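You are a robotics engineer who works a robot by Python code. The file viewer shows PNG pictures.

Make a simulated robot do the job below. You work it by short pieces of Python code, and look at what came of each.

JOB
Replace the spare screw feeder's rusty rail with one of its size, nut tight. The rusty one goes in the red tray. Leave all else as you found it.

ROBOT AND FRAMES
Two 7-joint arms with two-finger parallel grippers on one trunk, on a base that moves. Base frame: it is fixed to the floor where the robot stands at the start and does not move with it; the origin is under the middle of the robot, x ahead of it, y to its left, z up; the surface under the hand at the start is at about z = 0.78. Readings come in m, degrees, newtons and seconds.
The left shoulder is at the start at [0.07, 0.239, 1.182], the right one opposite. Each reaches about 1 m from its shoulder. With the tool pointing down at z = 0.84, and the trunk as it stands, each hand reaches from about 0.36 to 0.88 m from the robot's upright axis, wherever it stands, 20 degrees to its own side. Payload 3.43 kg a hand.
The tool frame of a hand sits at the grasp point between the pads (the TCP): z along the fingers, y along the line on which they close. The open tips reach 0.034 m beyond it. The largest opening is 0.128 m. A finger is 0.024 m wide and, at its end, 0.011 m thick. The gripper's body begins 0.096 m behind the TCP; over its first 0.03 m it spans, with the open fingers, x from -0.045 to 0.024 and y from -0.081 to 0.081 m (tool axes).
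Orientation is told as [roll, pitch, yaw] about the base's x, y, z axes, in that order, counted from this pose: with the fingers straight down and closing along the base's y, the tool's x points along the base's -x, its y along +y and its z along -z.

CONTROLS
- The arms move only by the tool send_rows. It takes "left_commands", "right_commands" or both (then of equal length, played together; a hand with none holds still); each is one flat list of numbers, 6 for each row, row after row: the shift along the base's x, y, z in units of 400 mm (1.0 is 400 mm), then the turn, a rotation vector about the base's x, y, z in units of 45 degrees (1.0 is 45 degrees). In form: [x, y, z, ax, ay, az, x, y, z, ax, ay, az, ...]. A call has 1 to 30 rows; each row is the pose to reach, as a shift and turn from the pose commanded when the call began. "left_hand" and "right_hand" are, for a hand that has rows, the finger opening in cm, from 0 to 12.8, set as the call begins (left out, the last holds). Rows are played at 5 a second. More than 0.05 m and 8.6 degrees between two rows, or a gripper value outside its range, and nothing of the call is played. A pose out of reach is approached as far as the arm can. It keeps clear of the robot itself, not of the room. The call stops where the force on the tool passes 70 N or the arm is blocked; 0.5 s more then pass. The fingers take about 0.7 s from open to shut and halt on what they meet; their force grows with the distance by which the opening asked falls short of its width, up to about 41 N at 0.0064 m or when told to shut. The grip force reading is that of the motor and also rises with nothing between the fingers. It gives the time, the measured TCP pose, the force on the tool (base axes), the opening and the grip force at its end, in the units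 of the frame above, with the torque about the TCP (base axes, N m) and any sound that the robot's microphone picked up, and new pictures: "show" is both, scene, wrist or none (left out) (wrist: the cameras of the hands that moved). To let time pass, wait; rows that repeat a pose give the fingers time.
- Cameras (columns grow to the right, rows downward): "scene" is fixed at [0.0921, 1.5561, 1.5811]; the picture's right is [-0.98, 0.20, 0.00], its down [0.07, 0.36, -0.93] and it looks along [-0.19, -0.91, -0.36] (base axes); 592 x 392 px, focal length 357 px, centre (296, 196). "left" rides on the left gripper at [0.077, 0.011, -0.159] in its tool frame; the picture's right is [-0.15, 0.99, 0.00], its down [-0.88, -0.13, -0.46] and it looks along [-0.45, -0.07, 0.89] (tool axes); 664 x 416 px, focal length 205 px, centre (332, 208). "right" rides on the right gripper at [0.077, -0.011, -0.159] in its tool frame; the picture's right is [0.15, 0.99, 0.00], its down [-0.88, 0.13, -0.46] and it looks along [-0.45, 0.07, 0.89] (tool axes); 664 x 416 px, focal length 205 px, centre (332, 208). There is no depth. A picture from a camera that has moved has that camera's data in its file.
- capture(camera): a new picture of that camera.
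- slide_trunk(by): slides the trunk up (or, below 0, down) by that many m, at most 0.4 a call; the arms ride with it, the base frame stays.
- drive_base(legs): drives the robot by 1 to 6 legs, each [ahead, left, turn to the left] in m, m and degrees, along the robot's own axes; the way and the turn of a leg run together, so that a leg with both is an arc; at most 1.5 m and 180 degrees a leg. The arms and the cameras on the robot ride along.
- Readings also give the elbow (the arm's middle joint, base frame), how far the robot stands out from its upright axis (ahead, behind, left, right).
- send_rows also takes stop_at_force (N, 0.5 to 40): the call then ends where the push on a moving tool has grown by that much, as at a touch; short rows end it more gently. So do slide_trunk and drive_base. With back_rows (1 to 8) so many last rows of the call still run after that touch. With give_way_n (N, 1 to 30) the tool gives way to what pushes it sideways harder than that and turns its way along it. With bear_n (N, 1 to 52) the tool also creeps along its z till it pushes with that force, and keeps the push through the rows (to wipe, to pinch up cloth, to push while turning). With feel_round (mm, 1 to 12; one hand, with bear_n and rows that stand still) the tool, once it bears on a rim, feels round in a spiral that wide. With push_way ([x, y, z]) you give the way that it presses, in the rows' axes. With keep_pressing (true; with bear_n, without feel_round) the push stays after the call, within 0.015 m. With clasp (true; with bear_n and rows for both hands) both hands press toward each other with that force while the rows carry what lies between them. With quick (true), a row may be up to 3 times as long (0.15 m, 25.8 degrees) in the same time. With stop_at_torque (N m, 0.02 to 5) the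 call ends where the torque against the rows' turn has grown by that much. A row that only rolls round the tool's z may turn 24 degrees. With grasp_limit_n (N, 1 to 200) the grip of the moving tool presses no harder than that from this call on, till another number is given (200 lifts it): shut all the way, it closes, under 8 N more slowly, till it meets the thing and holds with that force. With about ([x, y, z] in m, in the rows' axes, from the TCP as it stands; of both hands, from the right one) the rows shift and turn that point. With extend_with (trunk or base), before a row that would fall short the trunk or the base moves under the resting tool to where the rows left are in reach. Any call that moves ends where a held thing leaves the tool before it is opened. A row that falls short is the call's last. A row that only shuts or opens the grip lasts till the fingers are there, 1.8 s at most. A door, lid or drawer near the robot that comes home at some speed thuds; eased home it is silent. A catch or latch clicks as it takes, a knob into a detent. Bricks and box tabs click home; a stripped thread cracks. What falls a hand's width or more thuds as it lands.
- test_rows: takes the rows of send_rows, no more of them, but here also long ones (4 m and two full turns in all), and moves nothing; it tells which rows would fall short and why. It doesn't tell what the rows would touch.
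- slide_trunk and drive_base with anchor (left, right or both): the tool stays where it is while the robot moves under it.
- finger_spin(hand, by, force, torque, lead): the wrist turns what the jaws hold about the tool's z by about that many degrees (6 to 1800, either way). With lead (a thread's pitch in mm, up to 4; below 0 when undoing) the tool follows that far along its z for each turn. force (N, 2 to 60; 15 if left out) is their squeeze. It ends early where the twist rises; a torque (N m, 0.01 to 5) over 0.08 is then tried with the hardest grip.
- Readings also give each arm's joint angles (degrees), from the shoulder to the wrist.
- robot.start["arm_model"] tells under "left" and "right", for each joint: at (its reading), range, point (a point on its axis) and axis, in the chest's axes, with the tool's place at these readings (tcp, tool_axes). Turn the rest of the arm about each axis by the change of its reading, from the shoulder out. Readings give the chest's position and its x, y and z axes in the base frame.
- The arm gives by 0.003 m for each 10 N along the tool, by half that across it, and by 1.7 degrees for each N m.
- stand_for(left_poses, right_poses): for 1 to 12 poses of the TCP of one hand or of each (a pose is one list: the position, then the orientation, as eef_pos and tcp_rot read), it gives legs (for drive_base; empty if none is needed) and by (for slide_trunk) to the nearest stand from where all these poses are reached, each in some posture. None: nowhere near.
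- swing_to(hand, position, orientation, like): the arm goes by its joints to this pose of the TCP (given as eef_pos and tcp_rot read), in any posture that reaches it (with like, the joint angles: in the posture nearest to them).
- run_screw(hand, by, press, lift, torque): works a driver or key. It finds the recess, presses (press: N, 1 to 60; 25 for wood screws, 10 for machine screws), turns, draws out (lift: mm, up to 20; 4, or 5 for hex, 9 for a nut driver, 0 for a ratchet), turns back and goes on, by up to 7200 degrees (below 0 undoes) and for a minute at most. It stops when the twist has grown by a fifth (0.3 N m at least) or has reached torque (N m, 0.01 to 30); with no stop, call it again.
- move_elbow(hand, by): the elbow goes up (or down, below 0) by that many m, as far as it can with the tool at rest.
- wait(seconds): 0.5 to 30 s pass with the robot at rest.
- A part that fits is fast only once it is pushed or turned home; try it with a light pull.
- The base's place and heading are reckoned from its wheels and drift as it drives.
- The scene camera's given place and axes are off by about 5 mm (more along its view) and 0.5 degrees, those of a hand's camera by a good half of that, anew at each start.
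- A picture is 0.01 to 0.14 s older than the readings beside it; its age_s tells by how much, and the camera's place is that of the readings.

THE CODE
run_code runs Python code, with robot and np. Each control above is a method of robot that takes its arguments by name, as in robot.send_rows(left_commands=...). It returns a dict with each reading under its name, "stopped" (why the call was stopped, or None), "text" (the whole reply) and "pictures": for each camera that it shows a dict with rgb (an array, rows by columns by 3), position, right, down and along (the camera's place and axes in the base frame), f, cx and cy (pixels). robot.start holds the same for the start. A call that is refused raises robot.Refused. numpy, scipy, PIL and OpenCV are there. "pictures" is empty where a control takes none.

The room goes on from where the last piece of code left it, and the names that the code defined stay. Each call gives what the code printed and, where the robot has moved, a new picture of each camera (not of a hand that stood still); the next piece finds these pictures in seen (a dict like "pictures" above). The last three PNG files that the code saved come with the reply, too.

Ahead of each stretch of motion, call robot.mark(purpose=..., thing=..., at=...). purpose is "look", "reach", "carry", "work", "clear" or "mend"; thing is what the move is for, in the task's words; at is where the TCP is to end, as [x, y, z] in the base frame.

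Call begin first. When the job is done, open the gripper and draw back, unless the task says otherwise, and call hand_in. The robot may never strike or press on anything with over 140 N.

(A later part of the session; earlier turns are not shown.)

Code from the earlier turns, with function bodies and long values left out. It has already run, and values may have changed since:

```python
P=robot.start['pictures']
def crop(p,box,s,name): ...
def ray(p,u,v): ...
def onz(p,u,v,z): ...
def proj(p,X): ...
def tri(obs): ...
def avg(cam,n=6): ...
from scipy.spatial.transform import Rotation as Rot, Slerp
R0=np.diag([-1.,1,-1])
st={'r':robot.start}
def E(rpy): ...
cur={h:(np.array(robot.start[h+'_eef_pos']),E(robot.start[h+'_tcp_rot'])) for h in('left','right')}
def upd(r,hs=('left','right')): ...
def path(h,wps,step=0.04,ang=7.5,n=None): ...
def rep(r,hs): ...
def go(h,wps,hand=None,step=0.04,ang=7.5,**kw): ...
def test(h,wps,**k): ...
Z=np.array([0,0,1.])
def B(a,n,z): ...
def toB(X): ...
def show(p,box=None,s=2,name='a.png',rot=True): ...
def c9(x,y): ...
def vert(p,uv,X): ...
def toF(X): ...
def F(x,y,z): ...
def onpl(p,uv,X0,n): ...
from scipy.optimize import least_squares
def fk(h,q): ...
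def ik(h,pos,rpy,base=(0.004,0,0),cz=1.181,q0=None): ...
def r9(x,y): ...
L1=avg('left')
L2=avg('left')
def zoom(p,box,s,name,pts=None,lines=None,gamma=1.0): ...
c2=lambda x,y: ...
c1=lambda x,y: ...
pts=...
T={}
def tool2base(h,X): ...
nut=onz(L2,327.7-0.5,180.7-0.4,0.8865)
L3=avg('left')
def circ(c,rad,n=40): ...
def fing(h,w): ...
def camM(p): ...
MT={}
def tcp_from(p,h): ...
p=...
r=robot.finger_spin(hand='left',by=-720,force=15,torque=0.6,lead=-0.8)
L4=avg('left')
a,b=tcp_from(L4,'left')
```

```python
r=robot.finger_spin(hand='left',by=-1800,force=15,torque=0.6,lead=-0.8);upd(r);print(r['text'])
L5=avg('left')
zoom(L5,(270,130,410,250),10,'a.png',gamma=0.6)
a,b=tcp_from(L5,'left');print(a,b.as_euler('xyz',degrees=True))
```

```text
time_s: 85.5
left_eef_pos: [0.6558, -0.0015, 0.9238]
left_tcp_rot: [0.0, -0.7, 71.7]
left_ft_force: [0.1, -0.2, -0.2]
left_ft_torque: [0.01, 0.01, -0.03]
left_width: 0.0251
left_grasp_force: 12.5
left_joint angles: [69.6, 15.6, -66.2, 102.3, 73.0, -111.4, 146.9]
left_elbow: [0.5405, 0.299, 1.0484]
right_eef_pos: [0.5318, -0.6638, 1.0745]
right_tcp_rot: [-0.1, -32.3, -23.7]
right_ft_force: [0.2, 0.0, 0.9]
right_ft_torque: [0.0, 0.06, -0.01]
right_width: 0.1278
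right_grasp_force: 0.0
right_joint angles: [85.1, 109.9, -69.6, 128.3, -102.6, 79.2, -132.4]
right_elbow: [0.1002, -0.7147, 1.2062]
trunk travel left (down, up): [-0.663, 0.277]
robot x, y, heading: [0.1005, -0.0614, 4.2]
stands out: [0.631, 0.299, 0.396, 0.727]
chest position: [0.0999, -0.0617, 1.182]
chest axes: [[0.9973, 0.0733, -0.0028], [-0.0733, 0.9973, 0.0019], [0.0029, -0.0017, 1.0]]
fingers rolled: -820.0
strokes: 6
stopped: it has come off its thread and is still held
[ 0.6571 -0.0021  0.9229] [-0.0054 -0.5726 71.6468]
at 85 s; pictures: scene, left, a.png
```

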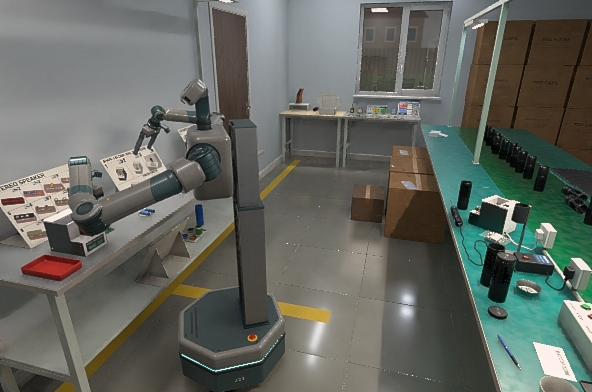

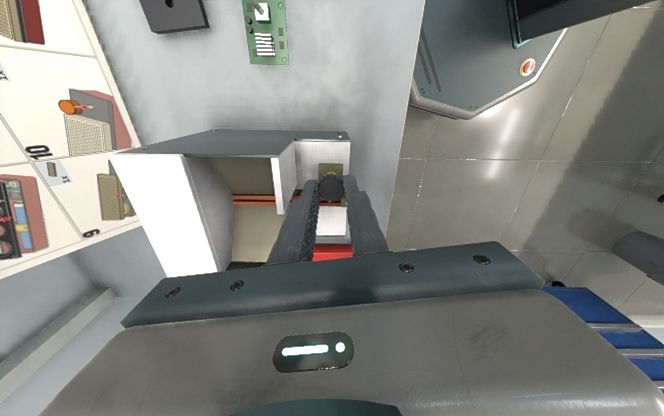

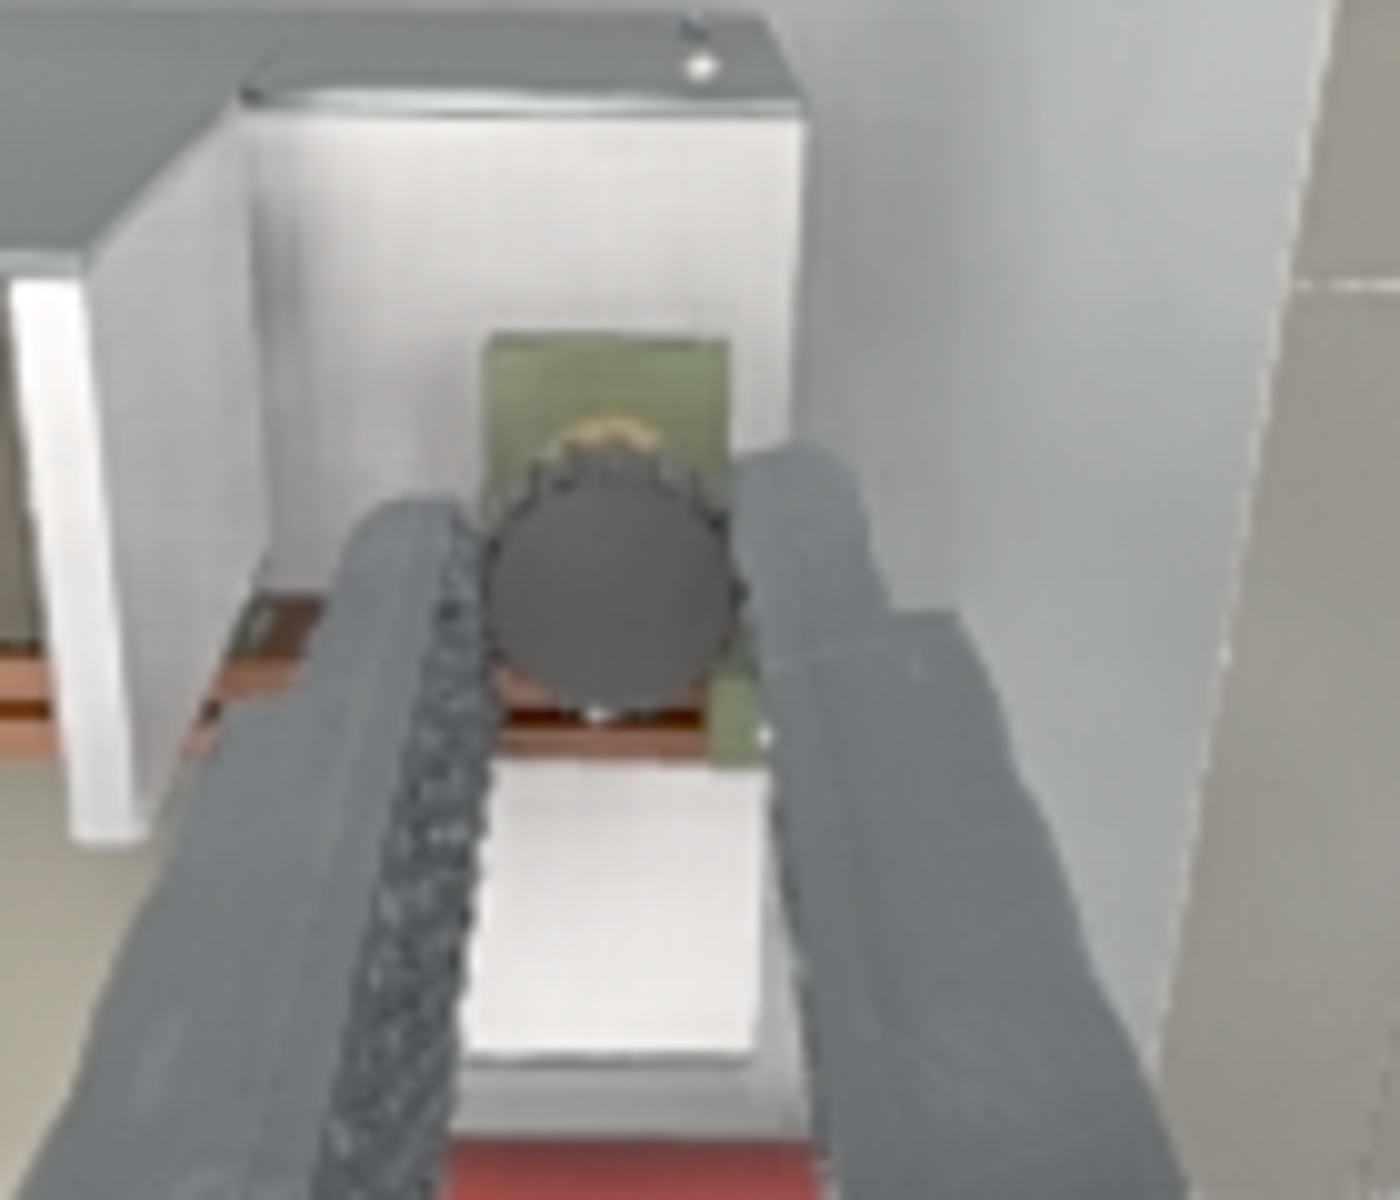

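```python
NUTPOSE=cur['left']
Ff=(T['dFL']+T['dFR'])/2; fy=(T['dFL']-T['dFR']);fy[2]=0;fy/=np.linalg.norm(fy);fx=np.array([fy[1],-fy[0],0]);FY=np.degrees(np.arctan2(fx[1],fx[0]));print(Ff,FY)
def endpose(h,rows):
    p0,r0=cur[h];v=np.array(rows[-6:]);return (p0+v[:3]*0.4,Rot.from_rotvec(np.radians(v[3:]*45))*r0)
def brief(r,hs):
    keep=[l for l in r['text'].split('\n') if not l.startswith(('chest','stands','trunk')+tuple(o for o in('left','right') if o not in hs))];print('\n'.join(keep))
def mv(step=0.04,ang=7.5,dry=False,**kw):
    w={h:kw.pop(h) for h in('left','right') if h in kw}
    n=max(len(path(h,w[h],step,ang))//6 for h in w)
    rows={h:path(h,w[h],step,ang,n) for h in w}
    a={h+'_commands':rows[h] for h in w}
    if dry: t=robot.test_rows(**a)['text'];print(n,t);return t
    r=robot.send_rows(**a,**kw)
    if r['stopped']: upd(r,list(w))
    else:
        for h in w: cur[h]=endpose(h,rows[h])
    st['r']=r;brief(r,list(w))
    for h in w: print('cmd',h,cur[h][0],cur[h][1].as_euler('xyz',degrees=True))
    return r
p=cur['left'][0]
lw=[(p+[0,0,0.02],None,0.01),(p+[0,0,0.06],None,0.025),([0.56,0.47,0.99],[0,0,45])]
rw=[(F(0.02,-0.12,1.0),[0,-15,FY]),(F(0.032,0,0.955),[0,-15,FY],0.03)]
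t=mv(left=lw,right=rw,dry=True)
if 'every row' in t:
    robot.mark(purpose='reach',thing='rusty rail (left hand holds the nut aside)',at=list(F(0.036,0,0.893)))
    r=mv(left=lw,right=rw,right_hand=2.4)
    R3=avg('right');zoom(R3,(260,120,400,250),10,'a.png',gamma=0.7)
```

```text
[0.6474 0.0306 0.8486] -27.377065512167803
20 right hand would fall short: row 7 (row 7: joint 4 at its end (1 is at the shoulder); short by 0.021 m and 0.0 degrees; the last pose is in reach with the trunk moved by -0.3 m; with extend_with the robot looks for a place from which the rows are in reach)
at 85 s; pictures: scene
```

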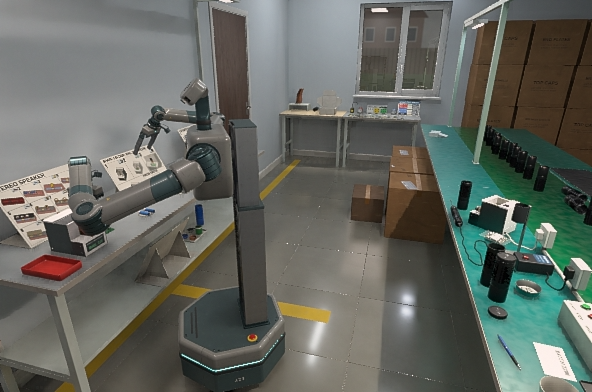

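```python
rw=[([0.615,-0.40,1.05],[0,-17,-26]),(F(0.025,-0.12,1.0),[0,-15,FY]),(F(0.032,0,0.955),[0,-15,FY],0.03)]
t=mv(left=lw,right=rw,dry=True)
if 'every row' in t:
    robot.mark(purpose='reach',thing='rusty rail (left hand holds the nut aside)',at=list(F(0.036,0,0.893)))
    r=mv(left=lw,right=rw,right_hand=2.4)
    R3=avg('right');zoom(R3,(260,120,400,250),10,'a.png',gamma=0.7)
```

```text
20 every row is in reach
time_s: 90.7
left_eef_pos: [0.5586, 0.4748, 0.9922]
left_tcp_rot: [0.0, 0.1, 45.2]
left_ft_force: [-0.6, 0.3, 0.1]
left_ft_torque: [-0.01, -0.05, -0.01]
left_width: 0.0241
left_grasp_force: 38.5
left_joint angles: [81.6, 76.8, -72.4, 109.6, 91.1, -99.4, 73.7]
left_elbow: [0.2476, 0.6012, 1.1723]
right_eef_pos: [0.6736, 0.0148, 0.9562]
right_tcp_rot: [-0.1, -15.0, -27.4]
right_ft_force: [-0.6, 0.4, -0.2]
right_ft_torque: [0.0, 0.02, 0.02]
right_width: 0.0239
right_grasp_force: 0.1
right_joint angles: [93.7, 8.8, -93.9, 100.0, -99.8, 94.3, -57.4]
right_elbow: [0.6109, -0.2975, 1.208]
left joints allow a turn about the tool's z of: [240.0, -90.0]
right joints allow a turn about the tool's z of: [230.0, -110.0]
robot x, y, heading: [0.1005, -0.0614, 4.2]
cmd left [0.56 0.47 0.99] [ 0.  0. 45.]
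cmd right [0.6758 0.0159 0.955 ] [  0.     -15.     -27.3771]
at 91 s; pictures: scene, right, left, a.png
```

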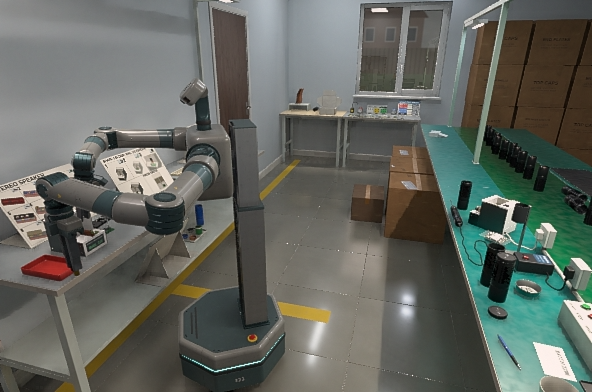

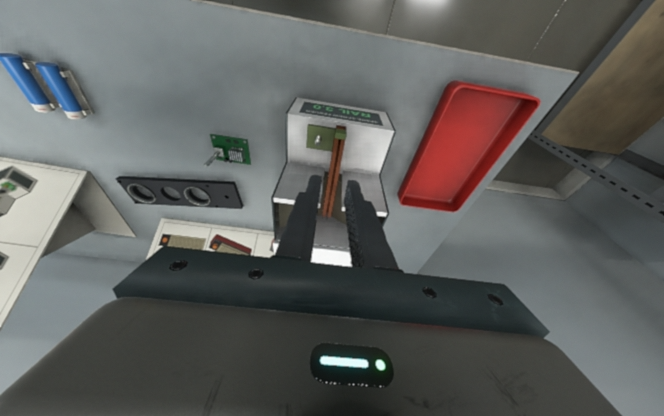

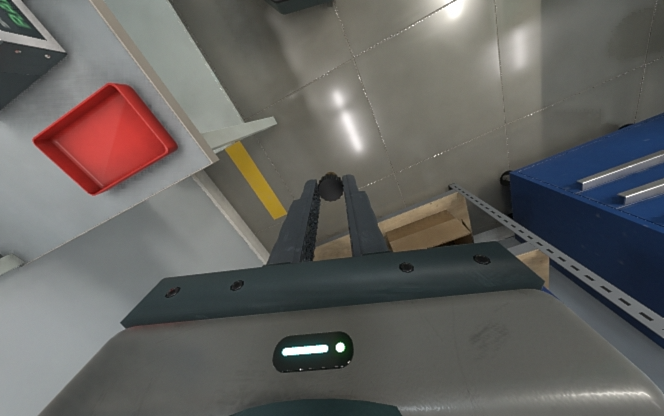

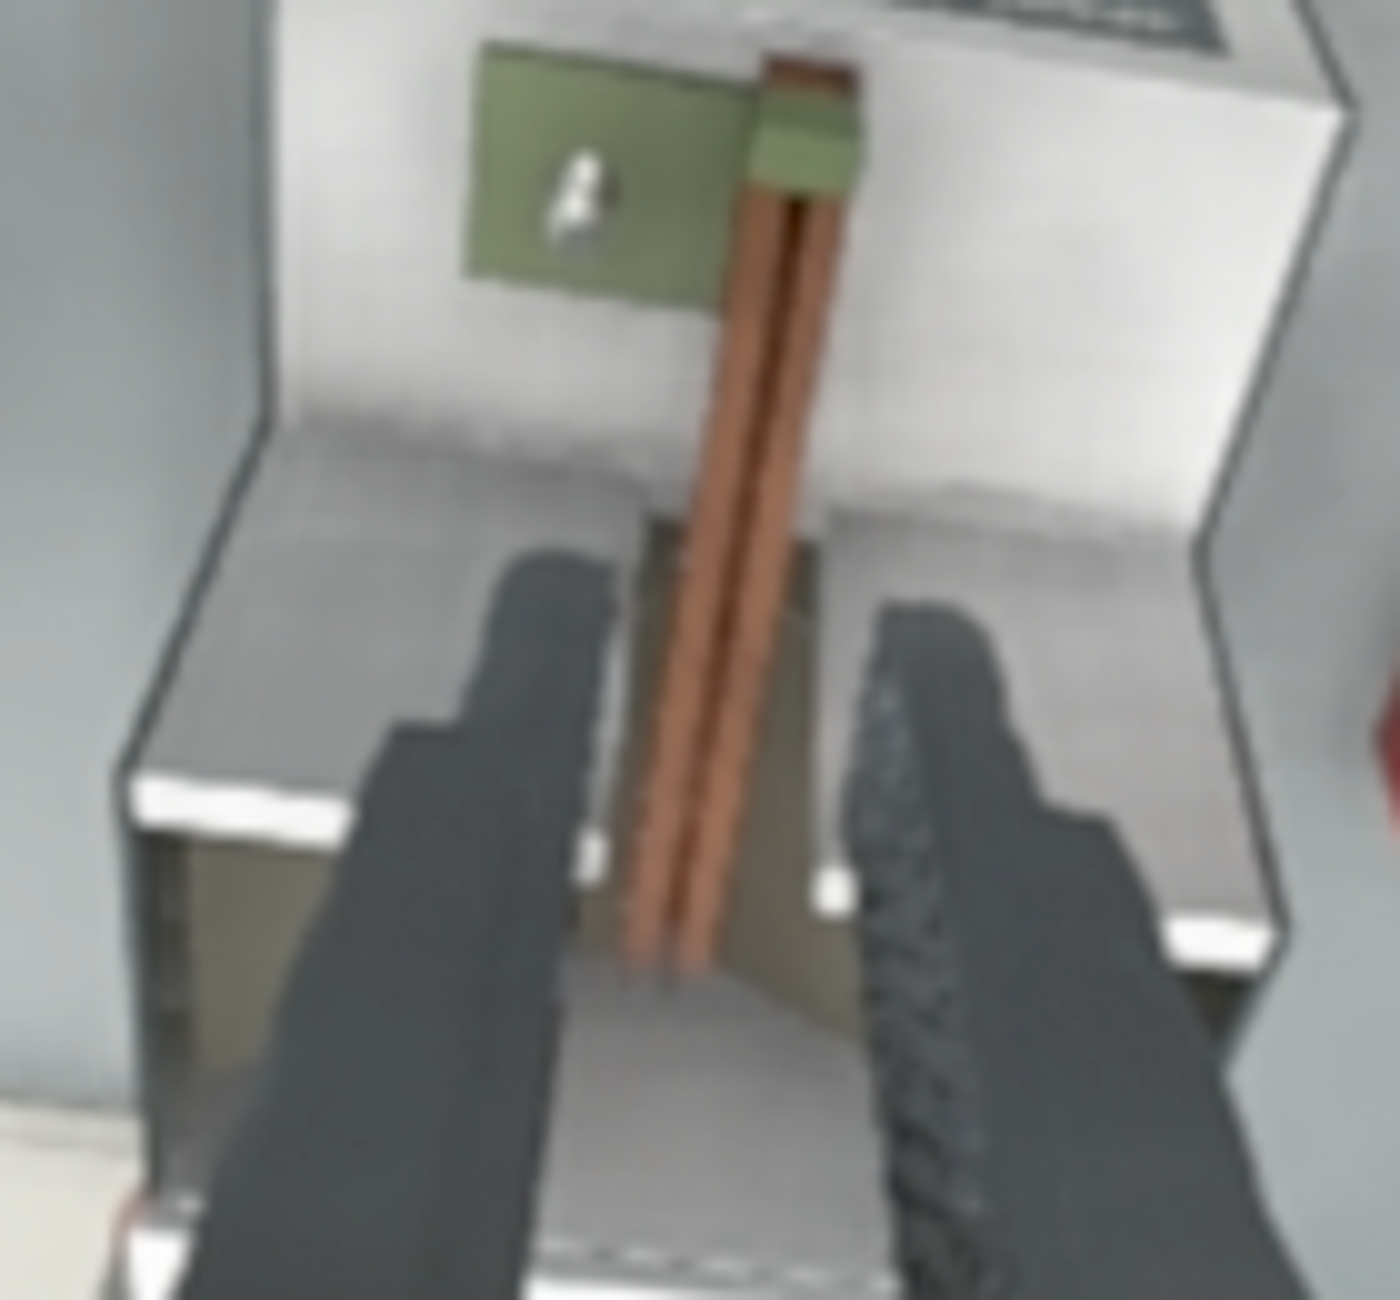

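```python
def mkcam(pos,M,rgb=None): return {'position':np.array(pos),'right':M[:,0],'down':M[:,1],'along':M[:,2],'f':205.2,'cx':332.,'cy':208.,'rgb':rgb}
def orth(M): u,_,v=np.linalg.svd(M);return u@v
def pert(p,x): return mkcam(p['position']+x[:3],Rot.from_rotvec(x[3:6]).as_matrix()@orth(camM(p)),p.get('rgb'))
def pnp(p,X,uv,sp=0.003,sr=0.3,sig=0.4):
    X=np.array(X,float);uv=np.array(uv,float)
    f=lambda x:np.r_[((proj(pert(p,x),X)-uv)/sig).ravel(),x[:3]/sp,x[3:]/np.radians(sr)]
    s=least_squares(f,np.zeros(6),x_scale=0.003);q=pert(p,s.x)
    print('pnp d',s.x[:3],np.degrees(s.x[3:]),'rms',np.sqrt(np.mean((proj(q,X)-uv)**2)).round(2));return q
CT={}
CT['right']=pnp(mkcam([0.077,-0.011,-0.159],MT['right'][1]),
 [[.012,-.012,.034],[.012,.012,.034],[-.012,.012,.034],[.012,-.064,.034],[-.012,-.064,.034],[.012,.064,.034],[-.012,.064,.034]],
 [(321.7,175.6),(348,180),(344.3,200.5),(266.3,168),(266.5,190.8),(400.8,187.5),(394.5,207.5)])
CT['left']=pnp(mkcam([0.077,0.011,-0.159],MT['left'][1]),
 [[.012,-.02,.034],[-.012,-.02,.034],[.012,.02,.034],[.012,-.064,.034],[-.012,-.064,.034]],
 [(308.5,181.1),(312.7,201.5),(350.6,174.5),(264.3,186.7),(270.7,206.5)])
c3=lambda x,y:(260+x/10,120+y/10);c4=lambda x,y:(270+x/10,130+y/10)
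par0=dict(hw=0.0615,dh=0.066,wx=0.063,wt=0.005,wh=0.072,sw=0.012,tx0=0.007,tx1=0.036,ty=-0.037,tt=0.003,ly=0.05,lz0=-0.01,lz1=-0.053)
def model(q):
    return {'dFL':(0,q['hw'],0),'dFR':(0,-q['hw'],0),'bFL':(0,q['hw']+.0015,-q['dh']),'bFR':(0,-q['hw']-.0015,-q['dh']),
    'wLf':(q['wx'],q['hw'],q['wh']),'wLb':(q['wx']+q['wt'],q['hw'],q['wh']),'wRf':(q['wx'],-q['hw'],q['wh']),'wRb':(q['wx']+q['wt'],-q['hw'],q['wh']),
    'sLf':(q['wx'],q['sw'],q['wh']),'sLb':(q['wx']+q['wt'],q['sw'],q['wh']),'sRf':(q['wx'],-q['sw'],q['wh']),'sRb':(q['wx']+q['wt'],-q['sw'],q['wh']),
    'kL':(q['wx'],q['hw'],0),'kR':(q['wx'],-q['hw'],0),'sR0':(q['wx'],-q['sw'],0),'sL0':(q['wx'],q['sw'],0),
    'tabFR':(q['tx0'],q['ty'],q['tt']),'tabBR':(q['tx1'],q['ty'],q['tt']),
    'l1':(0,-q['ly'],q['lz0']),'l2':(0,-q['ly'],q['lz1']),'l3':(0,q['ly'],q['lz1']),'l4':(0,q['ly'],q['lz0'])}
ob=lambda c,d:{k:c(*v) for k,v in d.items()}
use=[k for k in pts if k not in('nut','stop')]
OB=[(L2,ob(c2,{**{k:pts[k][0] for k in use},'wLf':(1205,852),'wLb':(1205,906),'sRf':(540,945),'sRb':(543,990),'kL':(1022,596),'sR0':(510,683)})),
(L1,ob(c1,{**{k:pts[k][1] for k in use},'sLf':(210,820),'sLb':(210,863),'kL':(1033,800)})),
(L3,ob(c4,{'dFR':(246,358),'dFL':(1382,182),'bFR':(316,230),'bFL':(1232,78),'tabFR':(472,403),'l1':(360,313),'l2':(402,234),'l3':(1158,114),'l4':(1247,177),'sR0':(760,792),'kL':(1385,705)})),
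(L5,ob(c4,{'dFR':(806,120),'kR':(250,114),'wRf':(83,280),'wRb':(10,280),'sRf':(140,845),'sRb':(72,845),'tabFR':(729,347),'tabBR':(484,345)})),
(R3,ob(c3,{'dFL':(1345,107),'kL':(1192,545),'kR':(274,422),'wRf':(131,772),'wRb':(133,822),'wLf':(1276,925),'wLb':(1262,972),'sLf':(818,868),'sLb':(812,912),'sRf':(607,835),'sRb':(600,883),'tabFR':(479,52),'tabBR':(464,275),'sR0':(645,483),'sL0':(828,508)}))]
keys=list(par0)
def fw(X,fp): X=np.array(X,float);return X@E([0,0,np.degrees(fp[3])]).as_matrix().T+fp[:3]
def res(x):
    q=dict(zip(keys,x[4:4+len(keys)]));m=model(q);out=[(x[4:4+len(keys)]-np.array(list(par0.values())))/0.005]
    for i,(p,o) in enumerate(OB):
        d=x[4+len(keys)+6*i:][:6];c=pert(p,d)
        out+=[((proj(c,fw([m[k] for k in o],x[:4]))-np.array(list(o.values())))/0.3).ravel(),d[:3]/0.002,d[3:]/np.radians(0.3)]
    return np.concatenate(out)
x0=np.r_[Ff,np.radians(FY),list(par0.values()),np.zeros(6*len(OB))]
s=least_squares(res,x0,x_scale=0.003,loss='soft_l1');FP=s.x[:4];Q=dict(zip(keys,s.x[4:4+len(keys)]));M=model(Q)
print(FP[:3],np.degrees(FP[3]),{k:round(v,4) for k,v in Q.items()},np.sqrt(np.mean(s.fun**2)))
CAM=[pert(p,s.x[4+len(keys)+6*i:][:6]) for i,(p,o) in enumerate(OB)]
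Ff=FP[:3].copy();FY=np.degrees(FP[3]);fx=np.array([np.cos(FP[3]),np.sin(FP[3]),0]);fy=np.array([-fx[1],fx[0],0]);DZ=FP[2]
def true_tcp(c,h):
    Rt=camM(c)@camM(CT[h]).T;return c['position']-Rt@CT[h]['position'],Rot.from_matrix(Rt@R0)
for c,h in zip(CAM,['left']*4+['right']):
    a,b=true_tcp(c,h);print(a,toF(a),b.as_euler('xyz',degrees=True))
print('stop',toF(tri([(CAM[0],*c2(553,325)),(CAM[1],*c1(467,321)),(CAM[4],*c3(803,162))])[0]))
print('nut',toF(tri([(CAM[0],*c2(377,507)),(CAM[1],*c1(168,358)),(CAM[2],*c4(610,606))])[0]))
print('groove',toF(onz(CAM[4],*c3(797,200),DZ+0.022)),toF(onz(CAM[4],*c3(670,967),DZ+0.022)),toF(onz(CAM[3],*c4(20,712),DZ+0.022)),toF(onz(CAM[1],*c1(489,730),DZ+0.022)))
print('stud',toF(onpl(CAM[4],c3(576,237),F(0.0215,0,0),fx)),toF(onz(CAM[4],*c3(590,180),DZ+0.003)))
```

```text
pnp d [-0.0027 -0.0008  0.0079] [ 0.0901 -0.2071  0.0397] rms 0.69
pnp d [-0.0018  0.0006  0.0043] [ 0.0146 -0.1641 -0.3528] rms 0.65
[0.6464 0.0308 0.8503] -27.489972745985508 {'hw': np.float64(0.0615), 'dh': np.float64(0.0668), 'wx': np.float64(0.0613), 'wt': np.float64(0.0062), 'wh': np.float64(0.0736), 'sw': np.float64(0.0118), 'tx0': np.float64(0.0075), 'tx1': np.float64(0.0348), 'ty': np.float64(-0.0375), 'tt': np.float64(0.0046), 'ly': np.float64(0.0498), 'lz0': np.float64(-0.0105), 'lz1': np.float64(-0.0537)} 0.9746989429806718
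[0.6504 0.0072 0.9649] [ 0.0144 -0.0191  0.9649] [  0.1468   0.4231 -28.485 ]
[0.7199 0.3263 1.0208] [-0.0712  0.2961  1.0208] [0.0984 0.4073 3.9114]
[0.6535 0.     0.9162] [ 0.0205 -0.024   0.9162] [ -0.3064   0.2943 -28.4359]
[ 0.6536 -0.0004  0.927 ] [ 0.0208 -0.0243  0.927 ] [-0.0206 -0.4003 71.4779]
[0.671  0.0166 0.9605] [ 0.0283 -0.0012  0.9605] [ -0.2235 -14.6047 -27.4045]
stop [ 0.0062 -0.0001  0.8728]
nut [ 0.0202 -0.0239  0.8871]
groove [ 0.0113 -0.0002  0.8723] [0.1295 0.0006 0.8723] [0.0869 0.0006 0.8723] [ 0.0691 -0.0001  0.8723]
stud [ 0.0215 -0.0238  0.8677] [ 0.021  -0.0236  0.8533]
at 91 s; pictures: none, as the robot has not moved
```

```python
def calib(p,X,uv):
    X=np.array(X,float);uv=np.array(uv,float)
    def f(x):
        Y=X.copy();Y[:,1]+=np.sign(Y[:,1])*x[6];Y[:,0]-=np.sign(Y[:,0])*x[7]
        return np.r_[((proj(pert(p,x),Y)-uv)/0.4).ravel(),x[:3]/0.0025,x[3:6]/np.radians(0.3),x[6:]/0.002]
    s=least_squares(f,np.zeros(8),x_scale=0.003);print(s.x[:3],np.degrees(s.x[3:6]),s.x[6:],np.sqrt(np.mean(s.fun[:-8]**2))*0.4);return pert(p,s.x)
CT['right']=calib(mkcam([0.077,-0.011,-0.159],MT['right'][1]),
 [[.012,-.012,.034],[.012,.012,.034],[-.012,.012,.034],[.012,-.064,.034],[-.012,-.064,.034],[.012,.064,.034],[-.012,.064,.034]],
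 [(321.7,175.6),(348,180),(344.3,200.5),(266.3,168),(266.5,190.8),(400.8,187.5),(394.5,207.5)])
CT['left']=calib(mkcam([0.077,0.011,-0.159],MT['left'][1]),
 [[.012,-.02,.034],[-.012,-.02,.034],[.012,.02,.034],[.012,-.064,.034],[-.012,-.064,.034]],
 [(308.5,181.1),(312.7,201.5),(350.6,174.5),(264.3,186.7),(270.7,206.5)])
for c,h in zip(CAM,['left']*4+['right']):
    a,b=true_tcp(c,h);print(a,toF(a),b.as_euler('xyz',degrees=True))
G=F(0.043-0.034*np.sin(np.radians(15)),0,DZ+0.0115+0.034*np.cos(np.radians(15)))
d=G-a;print('shift',d)
if abs(a[2]-0.956)<0.004:
    p=cur['right'][0]
    r=mv(right=[(p+[d[0],d[1],-0.03],None,0.03),(p+d,None,0.015)])
    R4=avg('right');zoom(R4,(240,110,430,260),8,'a.png',gamma=0.7)
```

```text
[-0.0024 -0.0008  0.0051] [ 0.1279 -0.0186 -0.0009] [0.001  0.0007] 0.2612665696668192
[-0.002   0.0005  0.0026] [-0.0696 -0.0521 -0.1008] [0.0008 0.0008] 0.24359243203781977
[0.6506 0.0073 0.9635] [ 0.0146 -0.0189  0.9635] [  0.0642   0.3104 -28.2332]
[0.72   0.3265 1.0193] [-0.0712  0.2963  1.0193] [0.0157 0.2948 4.1632]
[0.6537 0.0002 0.9147] [ 0.0206 -0.0238  0.9147] [ -0.3895   0.1836 -28.1833]
[ 0.6535 -0.0002  0.9256] [ 0.0206 -0.0242  0.9256] [-0.1068 -0.5123 71.73  ]
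[0.6722 0.016  0.9582] [ 0.0297 -0.0012  0.9582] [ -0.1753 -14.7933 -27.4456]
shift [ 0.0045 -0.001  -0.0636]
time_s: 92.2
right_eef_pos: [0.6769, 0.014, 0.893]
right_tcp_rot: [-0.2, -15.0, -27.4]
right_ft_force: [0.3, -0.3, 0.1]
right_ft_torque: [-0.02, 0.01, -0.01]
right_width: 0.0239
right_grasp_force: 0.0
right_joint angles: [88.7, 8.4, -97.7, 98.6, -105.2, 90.5, -57.1]
right_elbow: [0.615, -0.2922, 1.1714]
right joints allow a turn about the tool's z of: [240.0, -110.0]
robot x, y, heading: [0.1005, -0.0614, 4.2]
cmd right [0.6804 0.0149 0.8914] [  0.     -15.     -27.3771]
at 92 s; pictures: scene, right, a.png
```

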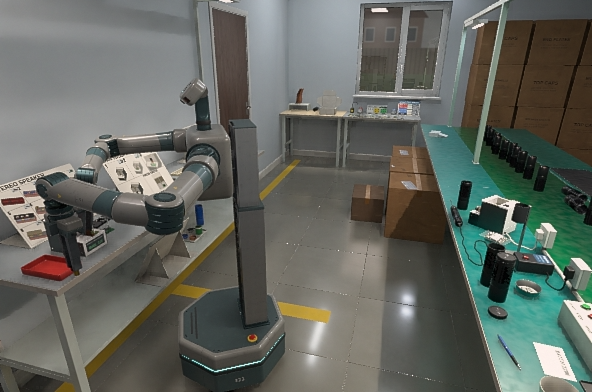

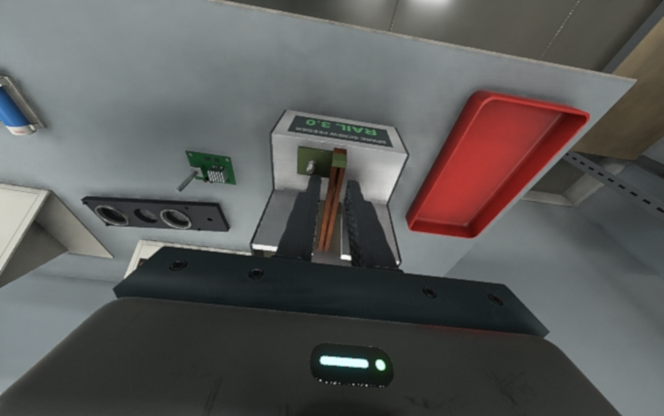

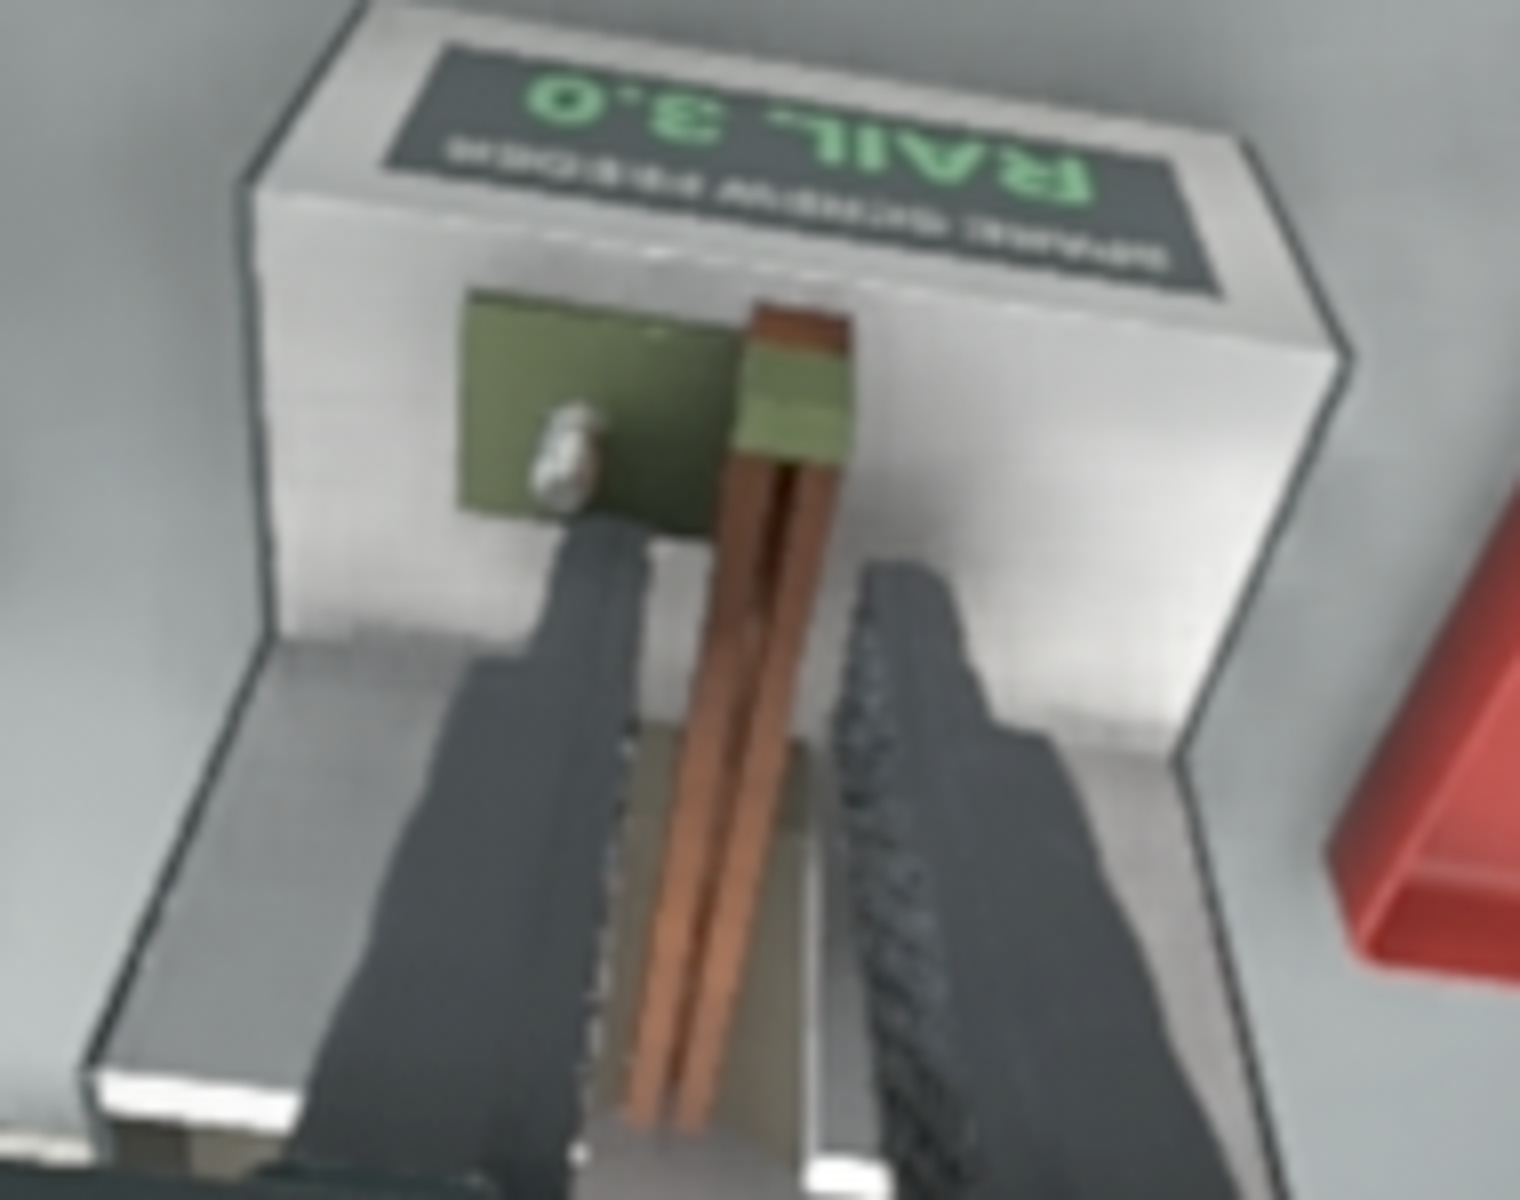

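```python
r=mv(right=[(cur['right'][0],None)],right_hand=0)
RAILPOSE=cur['right'];RAILREAD=(np.array(r['right_eef_pos']),r['right_tcp_rot'])
R5=avg('right');zoom(R5,(240,100,430,260),8,'a.png',gamma=0.7)
for a,b in [((449,80),(424,95)),((543,96),(519,80)),((456,212),(491,210)),((396,203),(420,217))]:
    X,e=tri([(CAM[4],*a),(CAM[0],*b)]);print(X,toF(X),e)
zoom(R3,(380,60,580,230),6,'b.png')
```

```text
time_s: 93.3
right_eef_pos: [0.677, 0.0148, 0.8932]
right_tcp_rot: [-0.3, -15.0, -27.4]
right_ft_force: [-0.7, -0.3, 0.3]
right_mean force: [-0.35, -0.03, 0.17]
right_ft_torque: [-0.03, -0.01, 0.02]
right_width: 0.0114
right_grasp_force: 41.4
right_joint angles: [88.7, 8.4, -97.7, 98.4, -105.1, 90.6, -57.3]
right_elbow: [0.6153, -0.2954, 1.1691]
right joints allow a turn about the tool's z of: [240.0, -110.0]
robot x, y, heading: [0.1005, -0.0614, 4.2]
cmd right [0.6804 0.0149 0.8914] [  0.     -15.     -27.3771]
[0.6576 0.1615 0.7974] [-0.0504  0.1211  0.7974] [array([ 0.2, -0.1]), array([-0.1,  0.1])]
[0.7347 0.3016 0.7531] [-0.0467  0.2809  0.7531] [array([ 0.5, -0.2]), array([-0.3,  0.3])]
[0.9235 0.1917 0.7657] [0.1715 0.2706 0.7657] [array([ 0.5, -0. ]), array([-0.5,  0.2])]
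[0.8269 0.0734 0.8042] [0.1404 0.1211 0.8042] [array([-0.7,  0.1]), array([ 0.7, -0.4])]
at 93 s; pictures: scene, right, a.png, b.png
```

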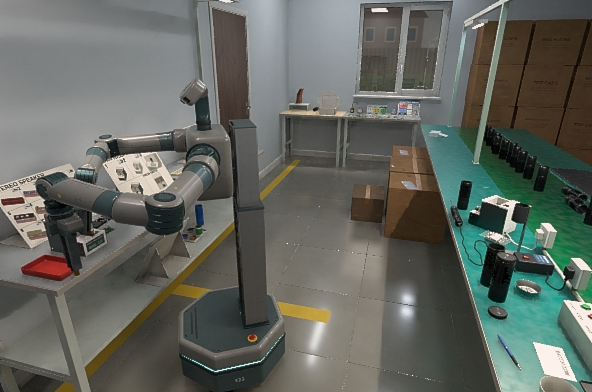

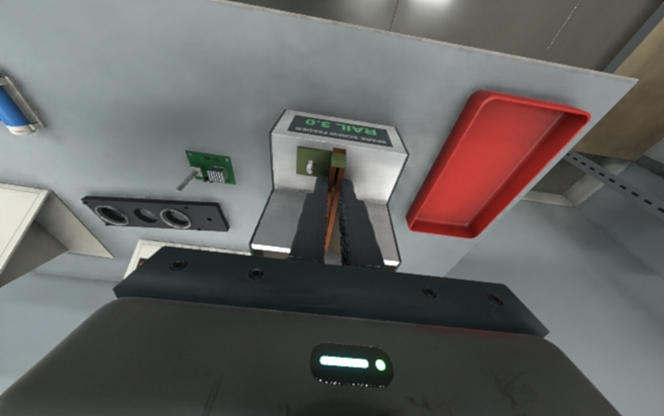

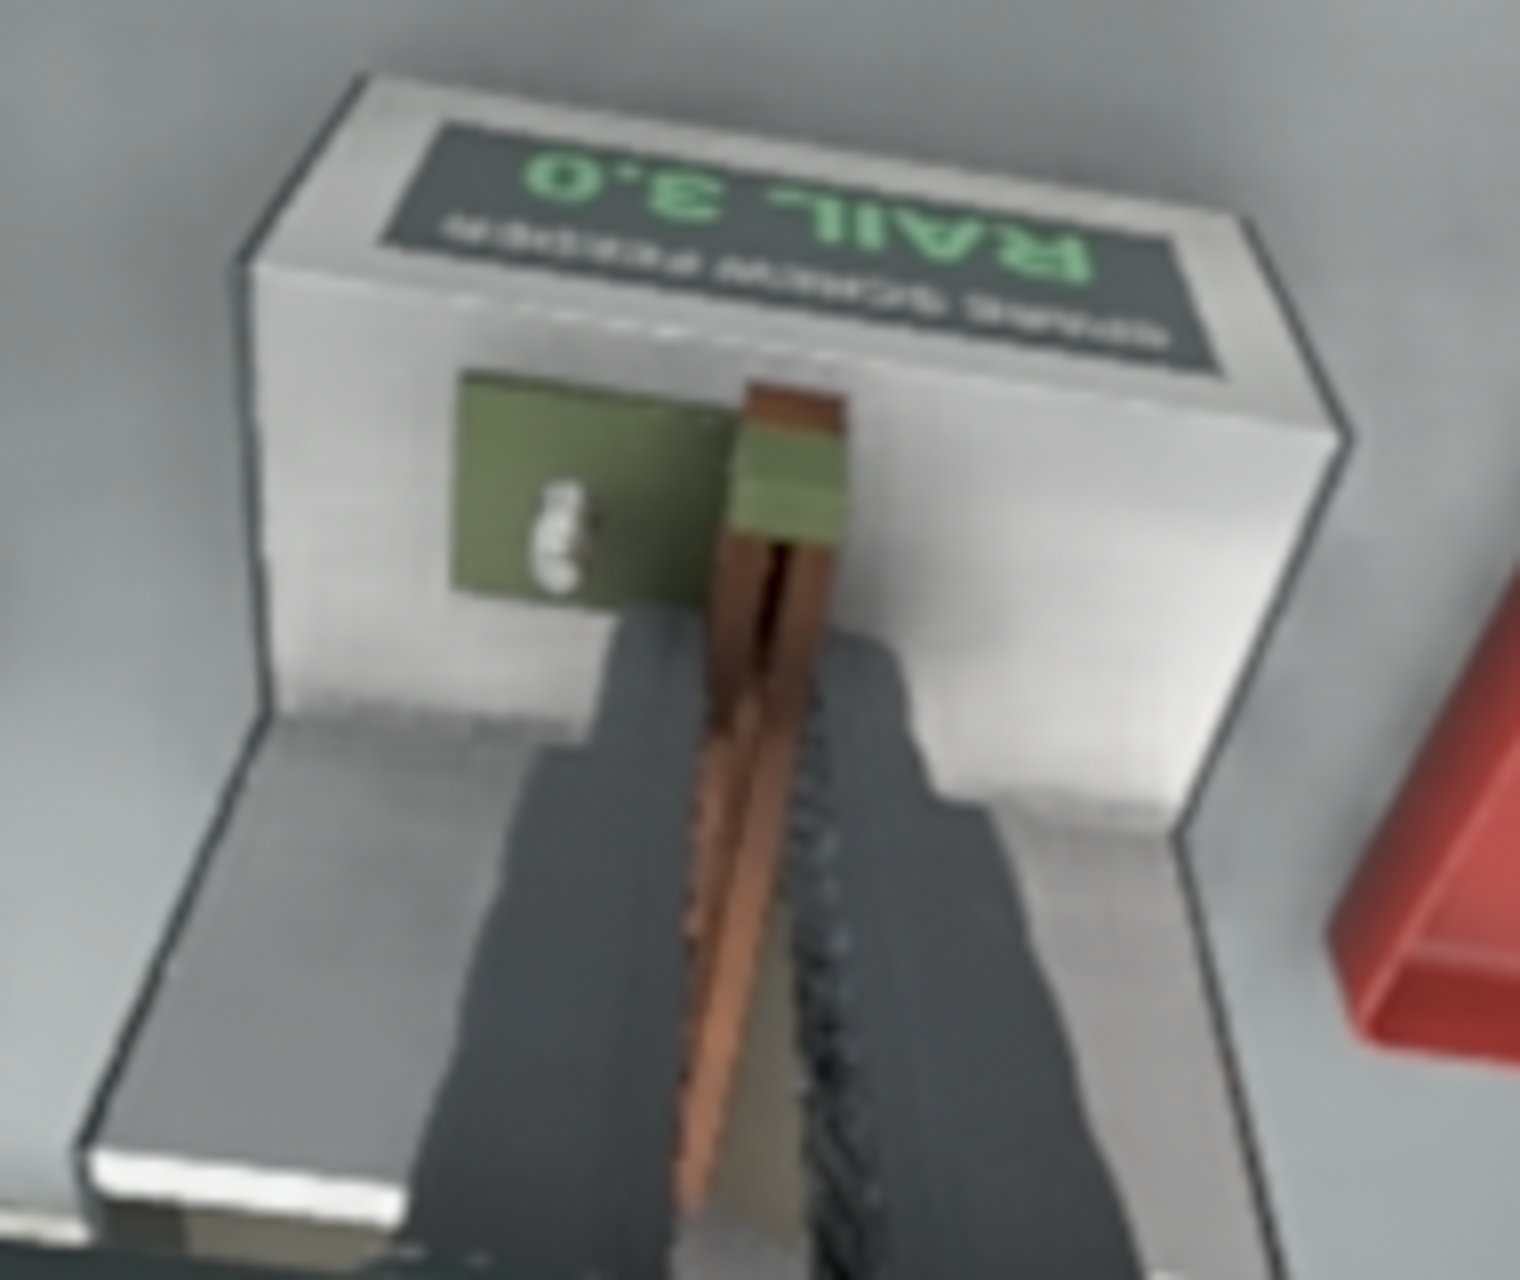

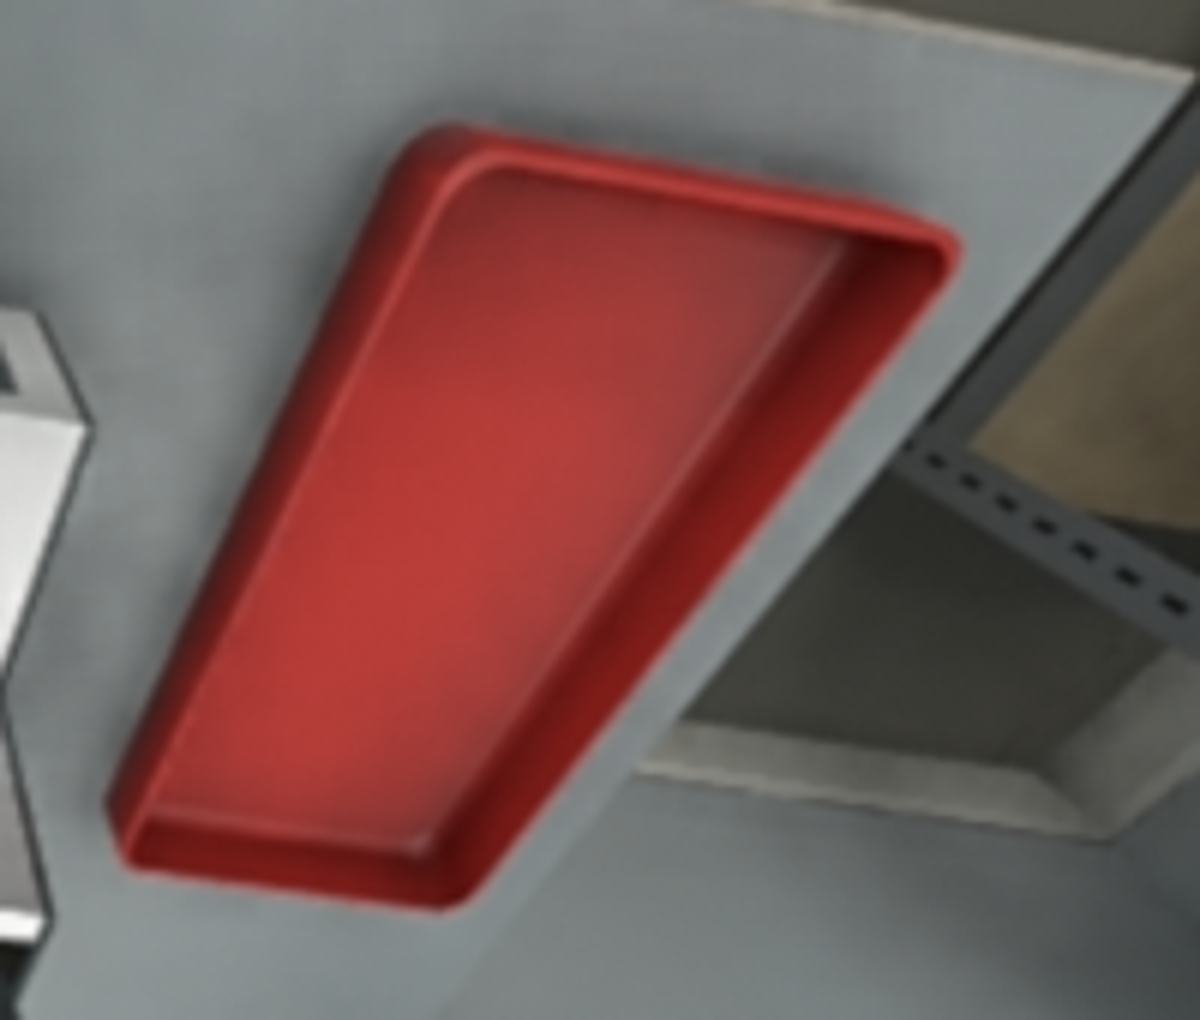

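```python
for a,b in [((457,84.7),(232,122.5)),((542.5,98.7),(295.5,146.5)),((456.7,212),(266,233)),((399.7,204.2),(212.5,214))]:
    X,e=tri([(CAM[4],*a),(CAM[1],*b)]);print(toF(X),e)
p=RAILPOSE[0]
D=lambda x,y,z:p+x*fx+y*fy+z*Z
rw=[(D(0,0,0.024),None,0.006),(D(-0.015,0,0.095),None,0.024),(D(-0.025,0.11,0.10),None),(D(-0.028,0.175,0.04),None),(D(-0.028,0.183,-0.05),None,0.03)]
t=mv(right=rw+[(D(-0.028,0.183,-0.07),None)],dry=True)
if 'every row' in t:
    robot.mark(purpose='carry',thing='rusty rail to the red tray',at=list(D(-0.028,0.183,-0.064)))
    r=mv(right=rw)
    R6=avg('right');zoom(R6,(220,80,460,270),6,'a.png',gamma=0.7)
```

```text
[-0.0492  0.1268  0.8092] [array([ 0.2, -0.7]), array([-0.1,  0.4])]
[-0.0516  0.2355  0.8057] [array([ 1.1, -2.2]), array([-0.3,  1.3])]
[0.1412 0.2358 0.8066] [array([-0.1,  0.7]), array([ 0.3, -0.6])]
[0.1354 0.1255 0.8128] [array([-0.1,  0.4]), array([ 0.1, -0.3])]
20 every row is in reach
time_s: 97.7
right_eef_pos: [0.7384, 0.1887, 0.8423]
right_tcp_rot: [-0.3, -14.9, -27.4]
right_ft_force: [0.0, -0.8, -2.5]
right_ft_torque: [0.03, 0.07, 0.04]
right_width: 0.0114
right_grasp_force: 40.9
right_joint angles: [83.6, -19.0, -100.2, 51.1, -104.4, 83.3, -75.6]
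right_elbow: [0.5577, -0.0981, 1.134]
right joints allow a turn about the tool's z of: [260.0, -90.0]
robot x, y, heading: [0.1005, -0.0614, 4.2]
cmd right [0.74   0.1901 0.8414] [  0.     -15.     -27.3771]
at 98 s; pictures: scene, right, a.png
```

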